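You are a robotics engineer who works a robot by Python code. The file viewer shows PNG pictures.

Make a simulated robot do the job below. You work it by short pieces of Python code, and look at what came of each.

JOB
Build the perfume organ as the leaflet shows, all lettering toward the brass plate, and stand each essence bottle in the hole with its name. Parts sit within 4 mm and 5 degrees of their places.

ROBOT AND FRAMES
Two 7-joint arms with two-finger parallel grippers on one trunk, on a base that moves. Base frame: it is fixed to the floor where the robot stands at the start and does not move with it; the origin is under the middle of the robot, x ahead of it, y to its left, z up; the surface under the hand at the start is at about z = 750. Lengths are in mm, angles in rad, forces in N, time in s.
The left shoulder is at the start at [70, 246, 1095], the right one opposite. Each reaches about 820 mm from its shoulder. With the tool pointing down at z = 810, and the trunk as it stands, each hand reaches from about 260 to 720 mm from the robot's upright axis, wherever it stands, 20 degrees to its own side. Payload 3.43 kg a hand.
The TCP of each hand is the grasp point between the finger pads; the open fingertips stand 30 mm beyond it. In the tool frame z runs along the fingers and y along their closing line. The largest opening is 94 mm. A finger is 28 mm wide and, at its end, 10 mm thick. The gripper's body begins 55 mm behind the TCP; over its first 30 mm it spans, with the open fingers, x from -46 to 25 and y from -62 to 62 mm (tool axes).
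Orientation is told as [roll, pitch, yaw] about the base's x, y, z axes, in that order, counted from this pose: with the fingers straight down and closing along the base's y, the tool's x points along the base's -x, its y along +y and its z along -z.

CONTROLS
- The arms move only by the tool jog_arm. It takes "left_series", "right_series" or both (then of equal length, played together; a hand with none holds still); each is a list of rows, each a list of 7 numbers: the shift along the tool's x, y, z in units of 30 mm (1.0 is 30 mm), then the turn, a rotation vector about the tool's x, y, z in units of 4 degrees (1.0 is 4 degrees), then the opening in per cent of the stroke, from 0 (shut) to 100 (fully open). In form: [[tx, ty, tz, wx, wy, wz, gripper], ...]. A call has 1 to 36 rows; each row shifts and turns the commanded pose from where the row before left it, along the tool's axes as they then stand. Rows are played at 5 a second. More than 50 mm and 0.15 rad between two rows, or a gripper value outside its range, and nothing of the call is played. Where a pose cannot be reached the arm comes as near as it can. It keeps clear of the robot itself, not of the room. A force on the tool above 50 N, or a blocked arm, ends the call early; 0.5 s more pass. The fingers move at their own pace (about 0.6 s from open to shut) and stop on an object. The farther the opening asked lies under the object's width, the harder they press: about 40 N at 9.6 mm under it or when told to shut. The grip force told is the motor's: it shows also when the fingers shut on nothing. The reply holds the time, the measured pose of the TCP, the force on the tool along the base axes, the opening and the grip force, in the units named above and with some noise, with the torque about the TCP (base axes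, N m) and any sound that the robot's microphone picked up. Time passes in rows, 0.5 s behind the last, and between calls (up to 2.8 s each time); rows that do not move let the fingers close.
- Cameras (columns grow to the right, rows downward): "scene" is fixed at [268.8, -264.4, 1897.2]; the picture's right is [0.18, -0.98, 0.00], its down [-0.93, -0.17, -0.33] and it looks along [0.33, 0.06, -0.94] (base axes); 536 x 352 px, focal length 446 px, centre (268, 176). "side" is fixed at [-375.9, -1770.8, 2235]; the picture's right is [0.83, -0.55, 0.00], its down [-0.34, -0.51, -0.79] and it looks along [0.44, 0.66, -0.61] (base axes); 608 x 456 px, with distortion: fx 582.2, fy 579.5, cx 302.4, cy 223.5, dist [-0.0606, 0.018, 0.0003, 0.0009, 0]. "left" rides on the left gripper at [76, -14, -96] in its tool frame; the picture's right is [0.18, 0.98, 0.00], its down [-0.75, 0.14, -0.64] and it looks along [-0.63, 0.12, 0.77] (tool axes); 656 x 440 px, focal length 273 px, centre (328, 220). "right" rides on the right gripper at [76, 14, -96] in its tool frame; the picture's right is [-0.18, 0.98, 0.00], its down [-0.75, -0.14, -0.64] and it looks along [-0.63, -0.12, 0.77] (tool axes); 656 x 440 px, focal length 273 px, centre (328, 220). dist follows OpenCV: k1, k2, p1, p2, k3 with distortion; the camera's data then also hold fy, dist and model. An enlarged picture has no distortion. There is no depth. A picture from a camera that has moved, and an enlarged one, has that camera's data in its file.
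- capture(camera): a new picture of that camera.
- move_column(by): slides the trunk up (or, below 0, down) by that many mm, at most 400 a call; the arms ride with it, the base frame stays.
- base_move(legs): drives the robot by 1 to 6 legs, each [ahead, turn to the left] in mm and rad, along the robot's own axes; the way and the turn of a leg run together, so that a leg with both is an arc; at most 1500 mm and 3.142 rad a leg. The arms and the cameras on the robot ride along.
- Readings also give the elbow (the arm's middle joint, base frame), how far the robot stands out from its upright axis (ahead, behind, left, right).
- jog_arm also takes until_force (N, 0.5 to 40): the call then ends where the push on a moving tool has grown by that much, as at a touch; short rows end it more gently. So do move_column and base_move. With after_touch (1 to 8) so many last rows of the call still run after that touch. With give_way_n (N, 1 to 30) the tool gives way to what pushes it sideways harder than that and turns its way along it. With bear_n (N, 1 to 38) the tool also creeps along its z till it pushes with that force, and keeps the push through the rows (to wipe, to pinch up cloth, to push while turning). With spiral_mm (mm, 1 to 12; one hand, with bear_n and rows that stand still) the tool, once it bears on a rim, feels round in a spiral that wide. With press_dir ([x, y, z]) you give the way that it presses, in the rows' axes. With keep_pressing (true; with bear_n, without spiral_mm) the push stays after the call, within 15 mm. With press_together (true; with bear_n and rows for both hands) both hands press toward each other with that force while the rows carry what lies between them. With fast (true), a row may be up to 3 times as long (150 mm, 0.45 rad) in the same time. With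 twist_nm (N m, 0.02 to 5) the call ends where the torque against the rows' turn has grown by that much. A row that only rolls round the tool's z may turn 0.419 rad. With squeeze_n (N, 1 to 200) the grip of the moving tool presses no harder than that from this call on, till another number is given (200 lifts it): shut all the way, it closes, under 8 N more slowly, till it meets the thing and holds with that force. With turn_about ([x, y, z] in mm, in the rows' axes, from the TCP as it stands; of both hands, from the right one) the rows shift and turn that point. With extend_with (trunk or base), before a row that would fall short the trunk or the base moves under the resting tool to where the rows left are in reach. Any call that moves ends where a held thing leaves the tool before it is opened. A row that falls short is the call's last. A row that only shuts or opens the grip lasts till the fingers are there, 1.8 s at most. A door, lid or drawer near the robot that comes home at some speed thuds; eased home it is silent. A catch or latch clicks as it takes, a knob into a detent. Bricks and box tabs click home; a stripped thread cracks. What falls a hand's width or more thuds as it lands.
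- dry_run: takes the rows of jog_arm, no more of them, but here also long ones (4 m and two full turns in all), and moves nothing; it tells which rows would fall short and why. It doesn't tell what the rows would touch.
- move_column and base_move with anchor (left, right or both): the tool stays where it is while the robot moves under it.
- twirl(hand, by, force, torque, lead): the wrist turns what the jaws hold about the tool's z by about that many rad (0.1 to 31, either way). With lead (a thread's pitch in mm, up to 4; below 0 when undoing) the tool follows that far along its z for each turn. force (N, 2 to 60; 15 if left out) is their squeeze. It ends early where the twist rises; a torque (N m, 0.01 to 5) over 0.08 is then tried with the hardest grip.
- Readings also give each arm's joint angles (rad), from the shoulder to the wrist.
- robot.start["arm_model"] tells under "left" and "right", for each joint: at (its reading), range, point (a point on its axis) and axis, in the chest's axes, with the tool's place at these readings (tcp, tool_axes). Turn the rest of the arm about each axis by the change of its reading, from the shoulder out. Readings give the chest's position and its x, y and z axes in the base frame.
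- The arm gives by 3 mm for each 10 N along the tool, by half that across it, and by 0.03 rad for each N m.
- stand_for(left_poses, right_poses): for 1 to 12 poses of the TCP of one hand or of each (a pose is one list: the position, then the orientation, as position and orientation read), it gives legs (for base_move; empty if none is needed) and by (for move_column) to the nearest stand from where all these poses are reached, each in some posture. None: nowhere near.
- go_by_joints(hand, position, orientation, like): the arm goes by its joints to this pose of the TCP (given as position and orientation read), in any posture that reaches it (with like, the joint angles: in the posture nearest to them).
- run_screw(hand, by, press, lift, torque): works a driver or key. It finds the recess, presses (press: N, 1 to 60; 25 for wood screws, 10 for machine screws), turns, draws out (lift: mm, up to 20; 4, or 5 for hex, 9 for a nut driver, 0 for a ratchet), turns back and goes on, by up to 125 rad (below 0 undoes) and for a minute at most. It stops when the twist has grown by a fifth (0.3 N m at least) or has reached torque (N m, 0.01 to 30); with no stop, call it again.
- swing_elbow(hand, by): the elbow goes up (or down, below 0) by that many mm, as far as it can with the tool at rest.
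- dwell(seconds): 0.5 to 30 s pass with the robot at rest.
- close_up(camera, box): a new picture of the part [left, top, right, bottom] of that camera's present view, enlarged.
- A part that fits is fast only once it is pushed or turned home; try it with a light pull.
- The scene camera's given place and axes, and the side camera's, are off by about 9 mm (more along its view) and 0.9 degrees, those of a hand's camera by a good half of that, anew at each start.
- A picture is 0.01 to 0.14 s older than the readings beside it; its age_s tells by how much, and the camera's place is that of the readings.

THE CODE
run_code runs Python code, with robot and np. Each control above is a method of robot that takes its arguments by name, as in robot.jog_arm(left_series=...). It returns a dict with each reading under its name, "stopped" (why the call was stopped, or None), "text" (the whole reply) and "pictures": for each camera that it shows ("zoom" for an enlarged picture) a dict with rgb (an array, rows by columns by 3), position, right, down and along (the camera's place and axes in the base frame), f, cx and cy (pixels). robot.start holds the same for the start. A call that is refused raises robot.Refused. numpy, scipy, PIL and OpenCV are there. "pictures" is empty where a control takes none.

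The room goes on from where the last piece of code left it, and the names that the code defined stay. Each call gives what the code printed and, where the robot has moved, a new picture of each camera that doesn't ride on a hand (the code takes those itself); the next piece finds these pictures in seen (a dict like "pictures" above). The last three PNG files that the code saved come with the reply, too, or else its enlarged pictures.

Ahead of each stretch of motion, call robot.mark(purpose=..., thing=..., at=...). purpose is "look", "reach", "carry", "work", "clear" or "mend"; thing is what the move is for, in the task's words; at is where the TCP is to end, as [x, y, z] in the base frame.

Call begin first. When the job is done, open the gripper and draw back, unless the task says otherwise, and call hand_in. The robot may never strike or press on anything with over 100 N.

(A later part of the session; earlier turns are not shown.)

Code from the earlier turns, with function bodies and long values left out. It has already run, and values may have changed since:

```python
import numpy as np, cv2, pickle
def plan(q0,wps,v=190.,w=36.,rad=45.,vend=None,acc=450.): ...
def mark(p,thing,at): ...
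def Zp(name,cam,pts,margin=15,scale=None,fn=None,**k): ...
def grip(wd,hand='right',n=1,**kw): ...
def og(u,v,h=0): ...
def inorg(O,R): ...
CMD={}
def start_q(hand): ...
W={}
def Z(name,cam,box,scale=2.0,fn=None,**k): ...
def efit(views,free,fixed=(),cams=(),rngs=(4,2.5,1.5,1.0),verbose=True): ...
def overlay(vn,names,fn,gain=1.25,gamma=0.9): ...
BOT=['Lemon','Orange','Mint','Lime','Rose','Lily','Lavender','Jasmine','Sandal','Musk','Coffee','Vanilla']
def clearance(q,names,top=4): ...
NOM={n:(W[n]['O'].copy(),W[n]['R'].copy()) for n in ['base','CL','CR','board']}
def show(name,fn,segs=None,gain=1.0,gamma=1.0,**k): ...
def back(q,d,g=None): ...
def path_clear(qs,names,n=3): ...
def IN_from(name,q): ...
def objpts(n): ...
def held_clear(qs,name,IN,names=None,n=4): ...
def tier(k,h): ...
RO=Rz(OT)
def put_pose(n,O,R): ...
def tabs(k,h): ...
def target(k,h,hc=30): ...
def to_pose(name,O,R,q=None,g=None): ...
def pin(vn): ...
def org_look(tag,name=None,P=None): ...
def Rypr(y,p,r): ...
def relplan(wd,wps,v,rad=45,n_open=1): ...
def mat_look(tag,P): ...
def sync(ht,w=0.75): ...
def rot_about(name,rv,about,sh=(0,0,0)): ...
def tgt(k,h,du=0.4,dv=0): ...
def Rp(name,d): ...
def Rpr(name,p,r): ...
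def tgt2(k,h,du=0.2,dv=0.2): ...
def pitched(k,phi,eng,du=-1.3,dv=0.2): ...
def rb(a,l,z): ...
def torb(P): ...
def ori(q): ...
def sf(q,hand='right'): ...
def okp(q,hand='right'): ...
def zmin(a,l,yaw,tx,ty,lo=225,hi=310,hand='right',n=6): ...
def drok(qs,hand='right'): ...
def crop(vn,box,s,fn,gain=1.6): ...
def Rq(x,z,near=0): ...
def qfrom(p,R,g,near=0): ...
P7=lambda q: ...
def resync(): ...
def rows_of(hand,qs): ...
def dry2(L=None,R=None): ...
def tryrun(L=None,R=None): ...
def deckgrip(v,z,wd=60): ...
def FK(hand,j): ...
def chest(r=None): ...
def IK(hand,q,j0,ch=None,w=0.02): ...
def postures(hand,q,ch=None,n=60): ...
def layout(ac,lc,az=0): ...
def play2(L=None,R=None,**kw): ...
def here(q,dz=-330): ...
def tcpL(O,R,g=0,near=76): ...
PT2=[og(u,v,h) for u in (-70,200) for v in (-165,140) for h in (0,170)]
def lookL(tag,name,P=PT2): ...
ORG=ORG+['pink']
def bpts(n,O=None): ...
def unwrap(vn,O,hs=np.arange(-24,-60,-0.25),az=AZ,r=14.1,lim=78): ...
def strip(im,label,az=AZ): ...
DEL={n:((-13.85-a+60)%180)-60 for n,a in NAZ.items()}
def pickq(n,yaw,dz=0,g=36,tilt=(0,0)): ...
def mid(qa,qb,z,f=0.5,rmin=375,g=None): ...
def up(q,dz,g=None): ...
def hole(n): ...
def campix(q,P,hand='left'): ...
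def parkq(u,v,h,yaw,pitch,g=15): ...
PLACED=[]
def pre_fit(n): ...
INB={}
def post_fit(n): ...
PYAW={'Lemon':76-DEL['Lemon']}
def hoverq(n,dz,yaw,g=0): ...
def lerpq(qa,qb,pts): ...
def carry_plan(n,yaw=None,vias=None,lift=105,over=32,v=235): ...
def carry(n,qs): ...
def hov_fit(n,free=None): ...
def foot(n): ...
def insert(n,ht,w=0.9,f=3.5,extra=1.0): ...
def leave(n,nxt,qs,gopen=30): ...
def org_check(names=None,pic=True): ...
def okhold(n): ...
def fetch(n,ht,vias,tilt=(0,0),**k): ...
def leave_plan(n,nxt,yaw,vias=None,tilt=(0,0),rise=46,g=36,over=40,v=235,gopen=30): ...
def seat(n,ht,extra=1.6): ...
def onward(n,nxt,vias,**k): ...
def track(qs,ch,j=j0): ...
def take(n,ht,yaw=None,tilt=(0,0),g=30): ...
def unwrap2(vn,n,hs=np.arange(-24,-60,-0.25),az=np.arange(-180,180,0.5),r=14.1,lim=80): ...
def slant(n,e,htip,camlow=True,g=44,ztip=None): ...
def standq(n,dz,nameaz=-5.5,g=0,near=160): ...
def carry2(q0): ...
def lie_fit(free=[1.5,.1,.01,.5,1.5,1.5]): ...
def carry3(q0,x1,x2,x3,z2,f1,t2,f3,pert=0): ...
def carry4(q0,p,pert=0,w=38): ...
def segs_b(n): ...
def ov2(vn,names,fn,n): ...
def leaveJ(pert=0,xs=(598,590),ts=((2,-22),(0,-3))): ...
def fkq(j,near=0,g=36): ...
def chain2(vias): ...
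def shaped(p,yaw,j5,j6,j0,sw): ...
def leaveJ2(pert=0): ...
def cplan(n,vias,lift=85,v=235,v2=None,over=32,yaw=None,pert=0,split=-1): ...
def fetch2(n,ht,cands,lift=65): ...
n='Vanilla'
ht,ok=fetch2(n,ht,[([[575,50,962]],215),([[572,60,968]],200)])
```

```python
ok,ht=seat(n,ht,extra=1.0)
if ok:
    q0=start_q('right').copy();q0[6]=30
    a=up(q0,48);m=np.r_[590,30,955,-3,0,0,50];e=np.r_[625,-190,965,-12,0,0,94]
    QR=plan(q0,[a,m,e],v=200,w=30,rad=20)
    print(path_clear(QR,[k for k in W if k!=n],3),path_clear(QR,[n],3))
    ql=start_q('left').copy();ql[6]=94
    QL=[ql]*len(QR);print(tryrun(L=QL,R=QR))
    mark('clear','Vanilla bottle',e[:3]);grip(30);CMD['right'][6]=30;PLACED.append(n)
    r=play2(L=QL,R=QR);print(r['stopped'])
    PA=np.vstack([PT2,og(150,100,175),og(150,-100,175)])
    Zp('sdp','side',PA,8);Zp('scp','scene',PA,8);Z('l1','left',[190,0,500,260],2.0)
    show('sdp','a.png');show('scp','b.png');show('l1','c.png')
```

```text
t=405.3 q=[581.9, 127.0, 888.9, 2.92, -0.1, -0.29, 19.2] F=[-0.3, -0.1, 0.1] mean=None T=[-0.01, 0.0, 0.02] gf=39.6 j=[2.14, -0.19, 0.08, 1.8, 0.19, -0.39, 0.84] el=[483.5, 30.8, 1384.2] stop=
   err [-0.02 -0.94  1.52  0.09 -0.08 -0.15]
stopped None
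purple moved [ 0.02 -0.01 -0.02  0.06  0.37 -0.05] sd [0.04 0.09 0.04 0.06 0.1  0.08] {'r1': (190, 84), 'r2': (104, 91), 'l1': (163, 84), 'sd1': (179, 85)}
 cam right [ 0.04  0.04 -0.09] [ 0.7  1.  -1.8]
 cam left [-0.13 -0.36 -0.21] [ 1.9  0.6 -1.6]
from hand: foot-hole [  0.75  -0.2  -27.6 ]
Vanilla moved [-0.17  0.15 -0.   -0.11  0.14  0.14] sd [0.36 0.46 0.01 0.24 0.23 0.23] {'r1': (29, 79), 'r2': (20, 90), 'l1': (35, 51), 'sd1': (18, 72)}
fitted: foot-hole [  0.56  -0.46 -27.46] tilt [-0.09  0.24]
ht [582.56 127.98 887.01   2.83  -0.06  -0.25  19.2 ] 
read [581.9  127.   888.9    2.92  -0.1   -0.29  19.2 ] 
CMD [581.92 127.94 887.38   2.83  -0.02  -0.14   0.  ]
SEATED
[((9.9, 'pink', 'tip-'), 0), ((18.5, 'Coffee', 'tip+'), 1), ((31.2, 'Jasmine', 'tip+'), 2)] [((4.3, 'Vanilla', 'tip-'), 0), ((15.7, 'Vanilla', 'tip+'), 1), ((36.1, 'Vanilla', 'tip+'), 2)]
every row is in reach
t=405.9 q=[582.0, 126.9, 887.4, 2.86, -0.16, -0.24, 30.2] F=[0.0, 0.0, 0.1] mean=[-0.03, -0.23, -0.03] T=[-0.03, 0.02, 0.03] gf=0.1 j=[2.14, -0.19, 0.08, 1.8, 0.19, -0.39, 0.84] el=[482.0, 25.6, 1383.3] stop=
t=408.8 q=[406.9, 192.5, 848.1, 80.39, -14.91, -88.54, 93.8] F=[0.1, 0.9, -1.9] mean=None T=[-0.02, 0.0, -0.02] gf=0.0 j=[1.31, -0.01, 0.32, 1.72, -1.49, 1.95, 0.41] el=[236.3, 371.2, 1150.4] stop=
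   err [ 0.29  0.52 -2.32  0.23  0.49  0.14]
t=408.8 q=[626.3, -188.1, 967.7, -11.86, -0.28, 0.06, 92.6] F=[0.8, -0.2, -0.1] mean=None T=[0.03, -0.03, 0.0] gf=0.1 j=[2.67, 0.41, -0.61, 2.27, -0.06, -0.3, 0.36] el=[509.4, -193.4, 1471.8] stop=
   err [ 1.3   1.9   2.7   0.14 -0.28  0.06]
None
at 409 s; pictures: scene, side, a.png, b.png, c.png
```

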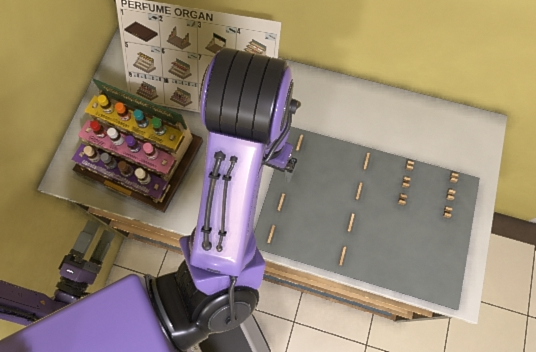

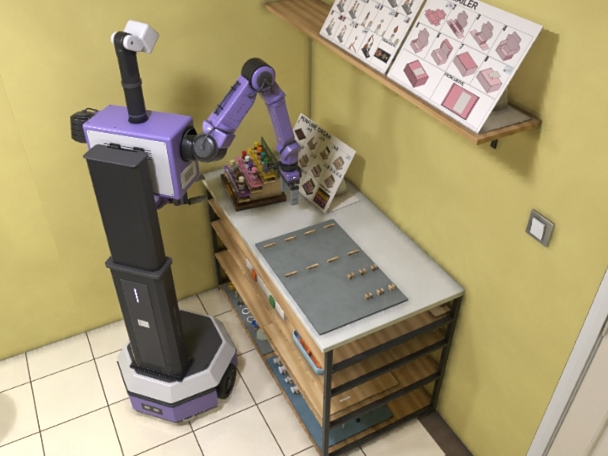

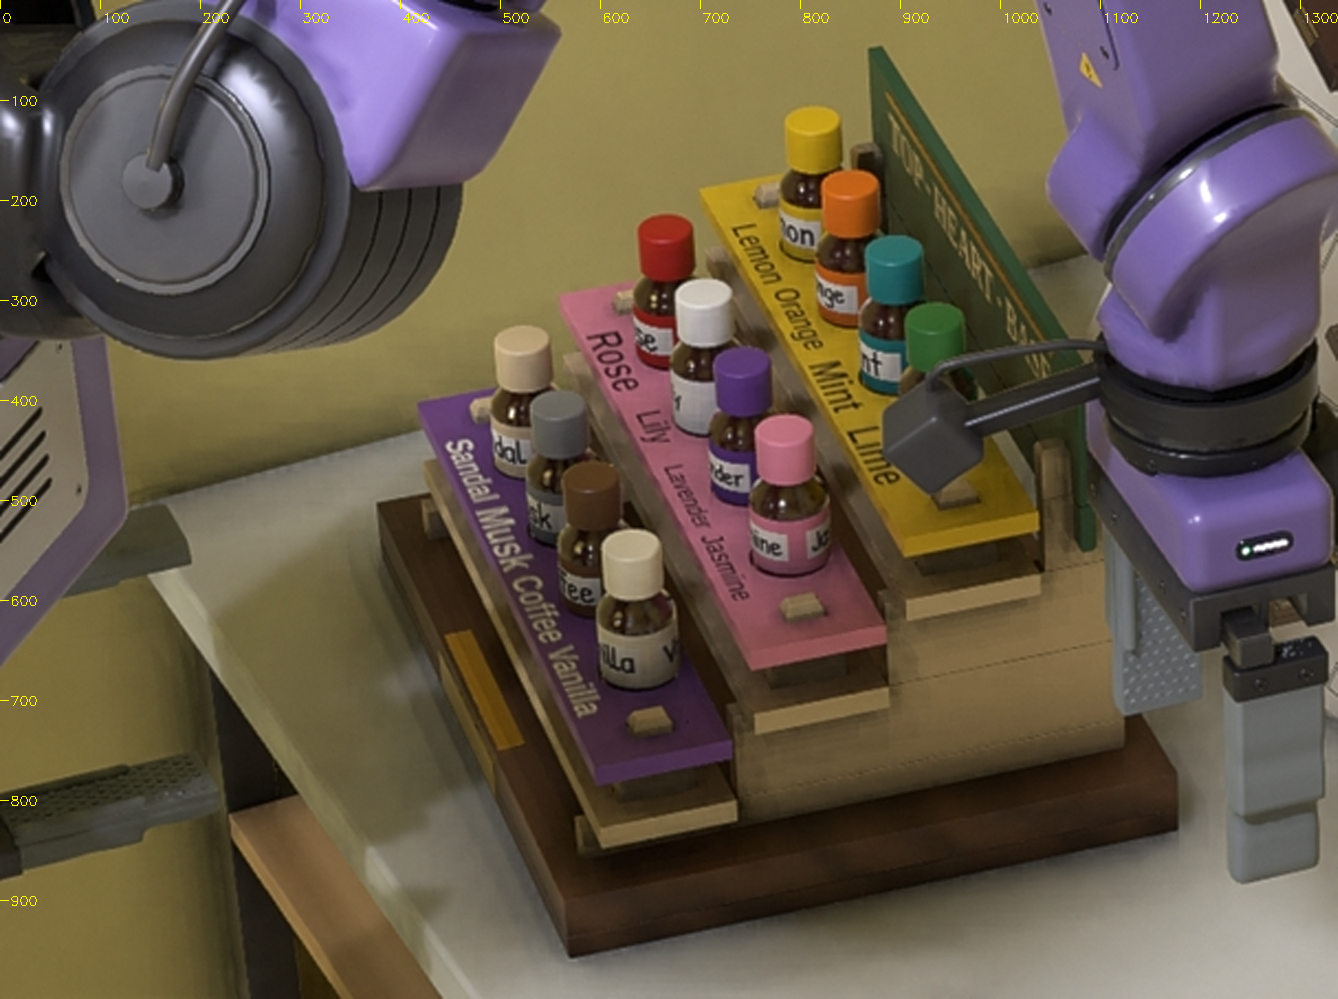

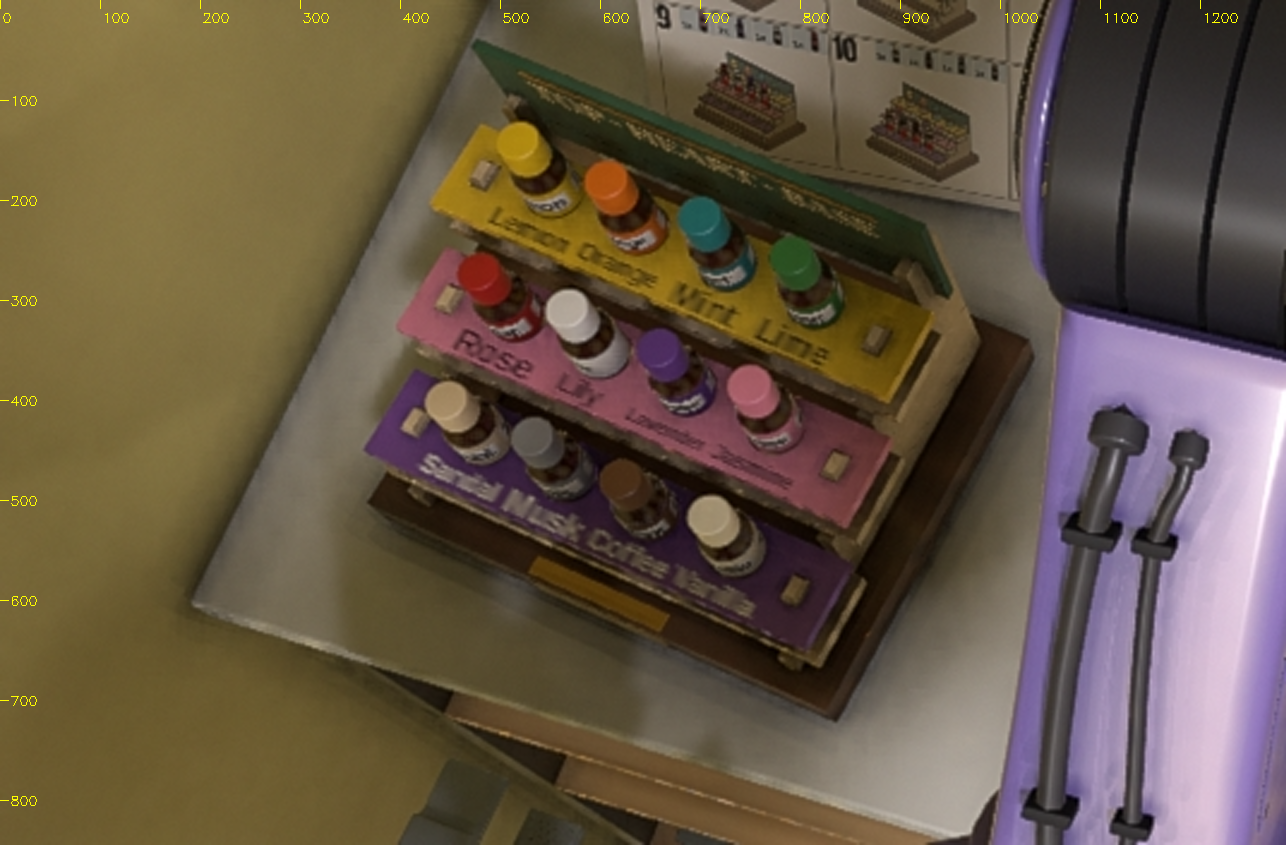

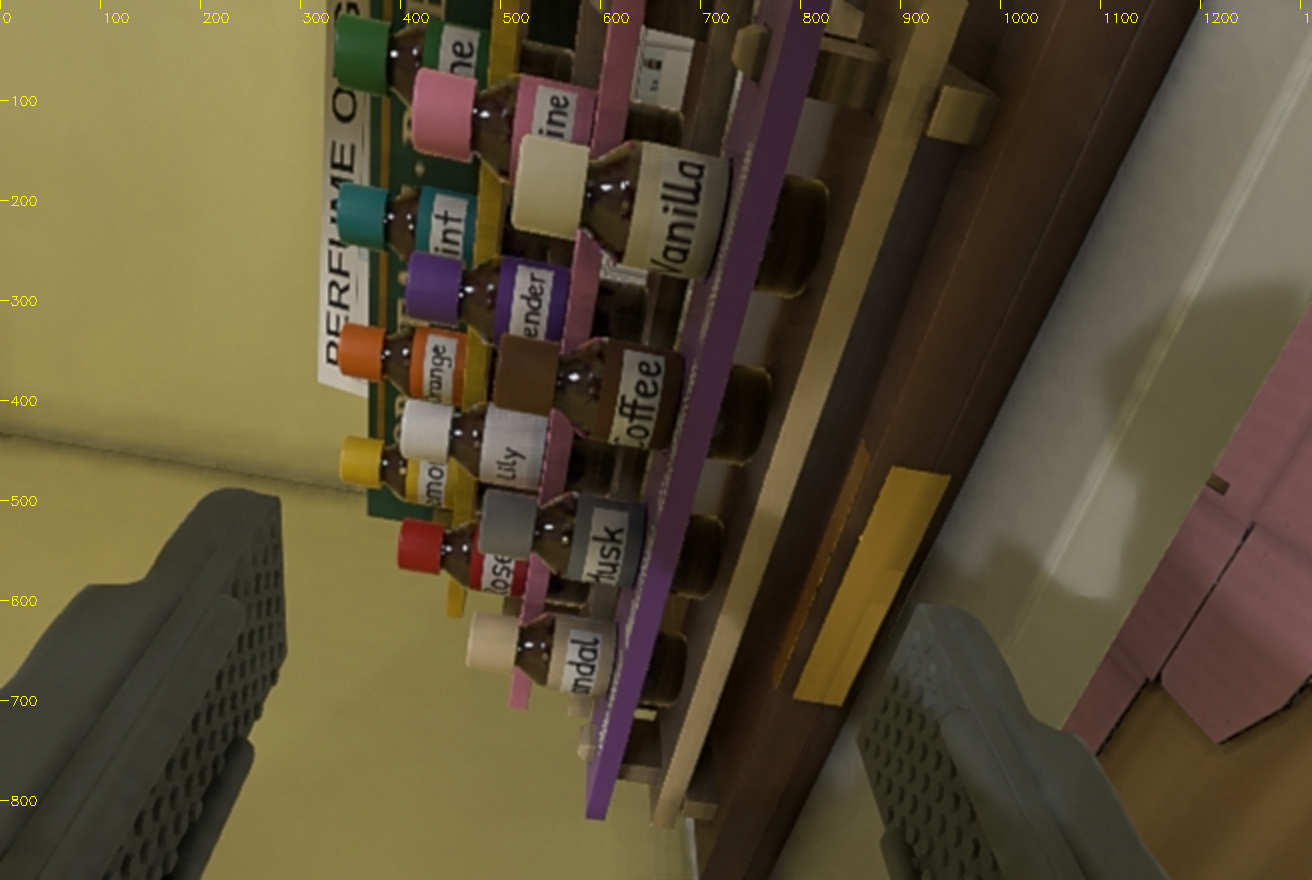

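```python
vs=['l1','sdp','scp']
efit(vs,{**{k:[.5,.5,.5,1,1,1] for k in ('S1','S2','S3','purple','pink','yellow')},'CL':[1,.3,.3,.7,.7,.5],'CR':[1,.3,.3,.7,.7,.5],'board':[1,1,1,1,1.5,1]},fixed=['base']+PLACED,cams=['l1'],verbose=False)
for k in ORG[1:]: print(k,*inorg(W[k]['O'],W[k]['R']))
print({k:(type(v)) for k,v in NOM.items()} if isinstance(NOM,dict) else NOM)
efit(vs,{b:[1,1,.01,1,1,1] for b in BOT},fixed=ORG,cams=['l1'],verbose=False)
for b in BOT: print(b,'foot-hole',foot(b),'tilt',np.degrees(RO.T@W[b]['R'][:,2])[:2].round(1))
overlay('sdp',ORG+PLACED,'a.png');overlay('scp',ORG+PLACED,'b.png')
Z('sAll','side',[60,60,520,456],2.0);show('sAll','c.png')
```

```text
CL [ -0.13 112.22 -16.25] [ 0.59 -0.39 -0.26]
CR [  -0.   -113.26  -16.71] [-0.69 -0.17 -0.26]
board [190.79  -0.3  167.53] [-0.04 -0.35 -0.02]
S1 [29.29 -0.84 20.91] [0.08 0.12 0.01]
S2 [87.53 -0.2  55.84] [ 0.09 -0.41  0.13]
S3 [145.81   0.08  90.63] [ 0.06  0.76 -0.09]
yellow [145.18  -0.92 117.67] [-0.06 -0.07  0.13]
pink [87.68  0.11 82.61] [ 0.04 -0.43  0.07]
purple [29.63  0.16 46.84] [-0.03  0.07 -0.11]
{'base': <class 'tuple'>, 'CL': <class 'tuple'>, 'CR': <class 'tuple'>, 'board': <class 'tuple'>}
Lemon foot-hole [  0.84   0.86 -27.45] tilt [-0.1 -0.6]
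Orange foot-hole [ -0.6    0.98 -27.51] tilt [ 0.1 -0.3]
Mint foot-hole [  0.56   0.44 -27.52] tilt [ 0.1 -0.5]
Lime foot-hole [  1.52  -0.37 -27.46] tilt [-1.  0.]
Rose foot-hole [ -0.61   2.21 -27.79] tilt [ 0.3 -0.8]
Lily foot-hole [  0.37   2.43 -27.78] tilt [ 0.1 -0.7]
Lavender foot-hole [  0.41   1.04 -27.85] tilt [-0.1 -0.8]
Jasmine foot-hole [  1.9    0.82 -27.66] tilt [-0.6 -0.5]
Sandal foot-hole [ -0.49  -0.15 -26.65] tilt [ 0.  -0.2]
Musk foot-hole [  0.35   0.83 -26.7 ] tilt [ 0.2 -0.5]
Coffee foot-hole [ -1.1   -0.62 -26.31] tilt [-0.2 -0.6]
Vanilla foot-hole [  0.97  -0.57 -26.86] tilt [-0.5  0.1]
at 409 s; pictures: a.png, b.png, c.png
```

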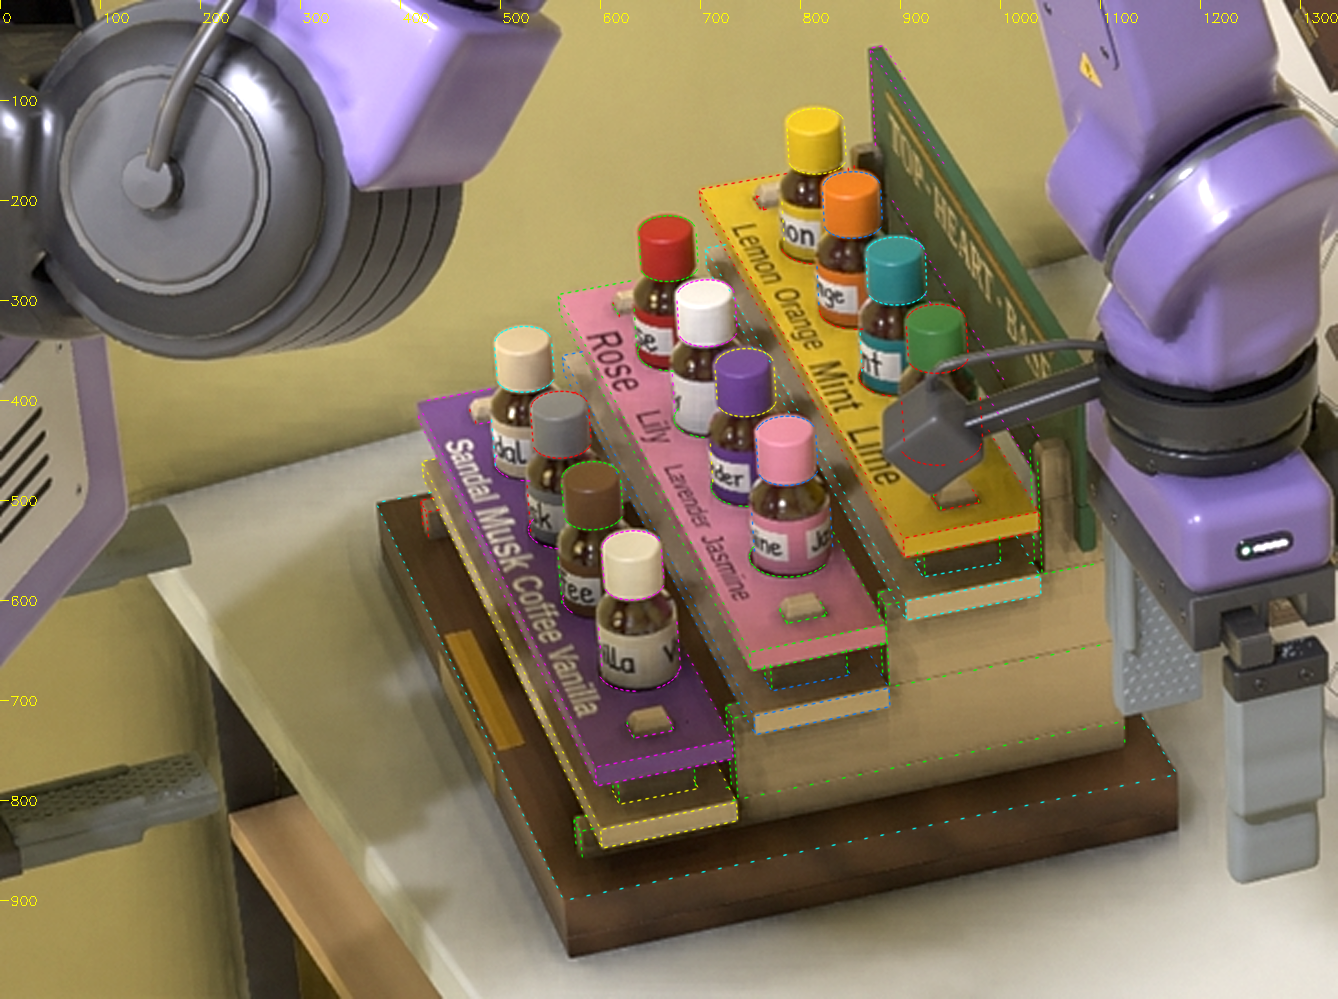

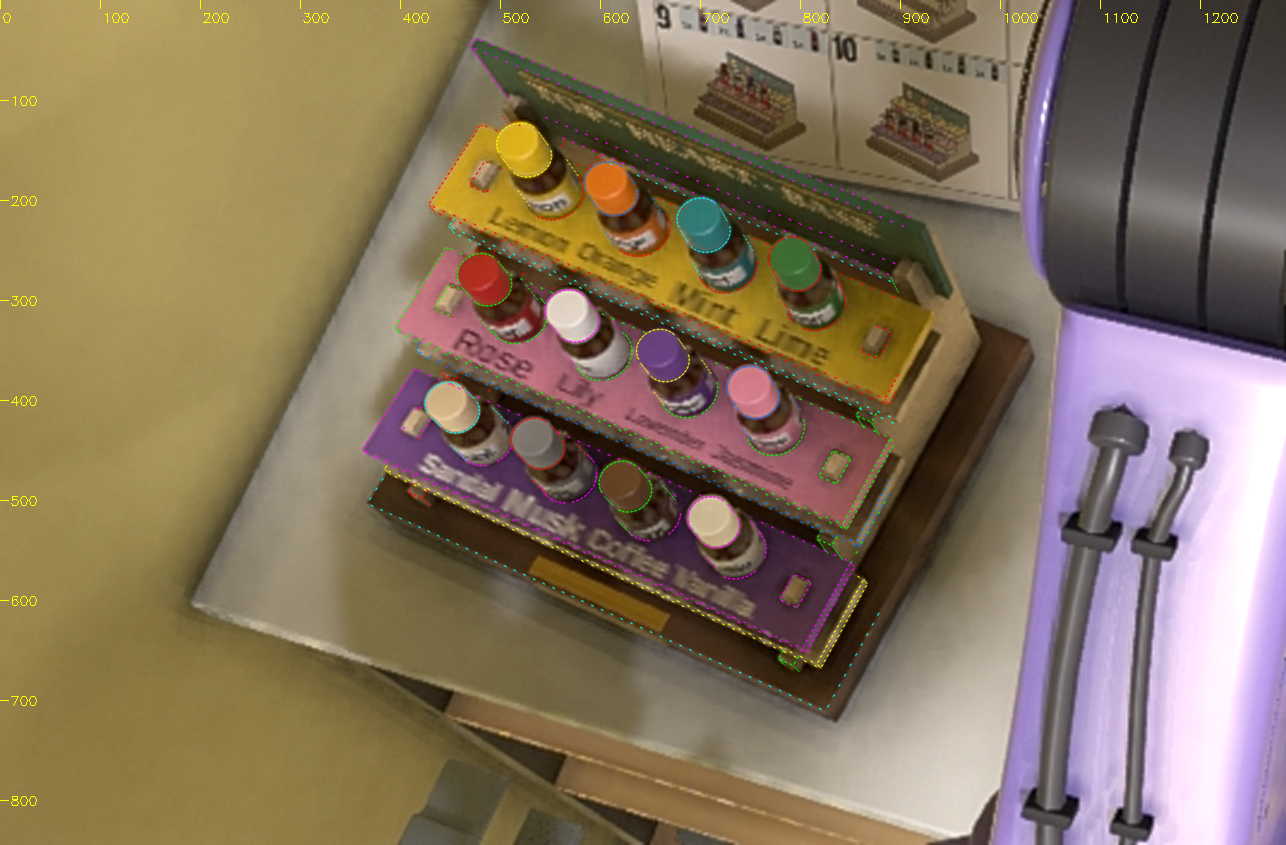

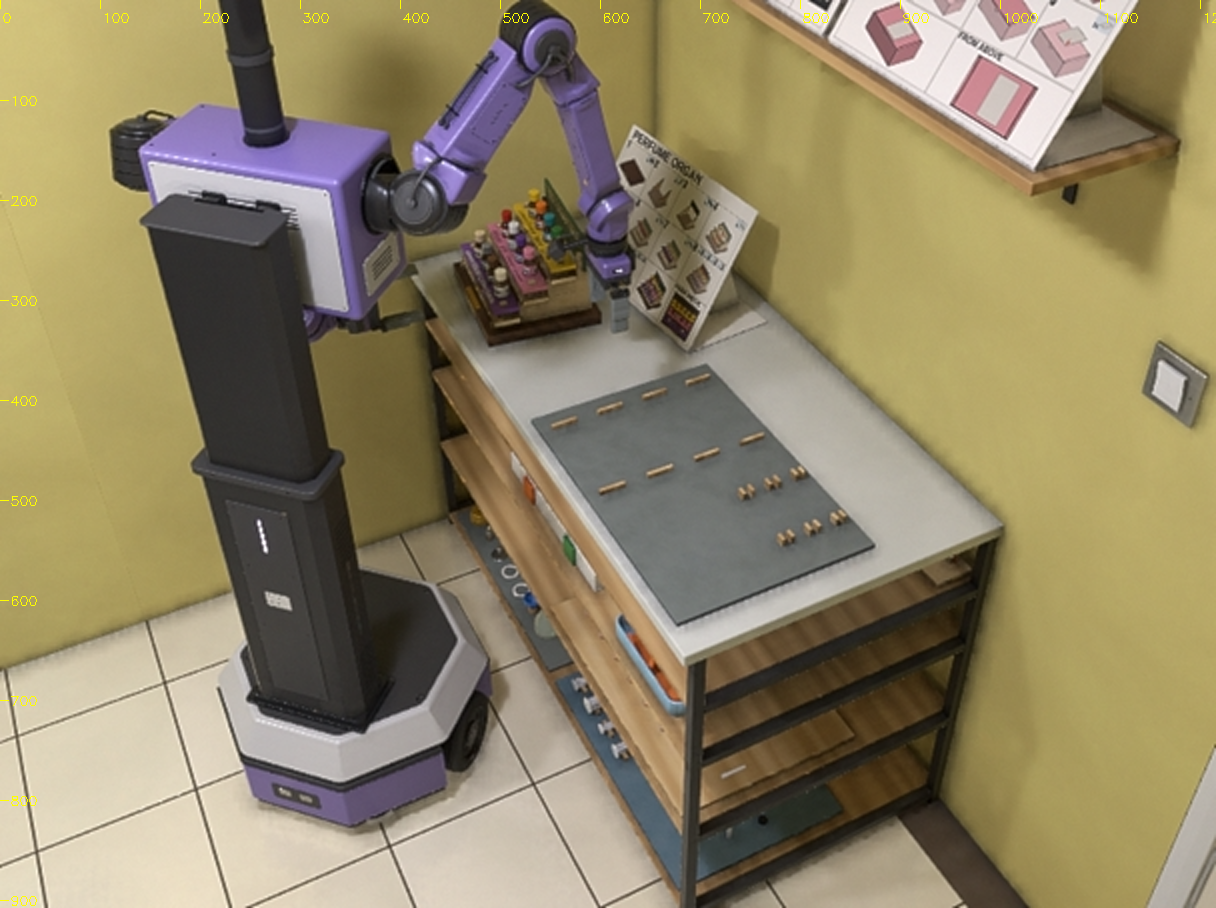

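Request:
hand_in()

```text
Handed in.
```

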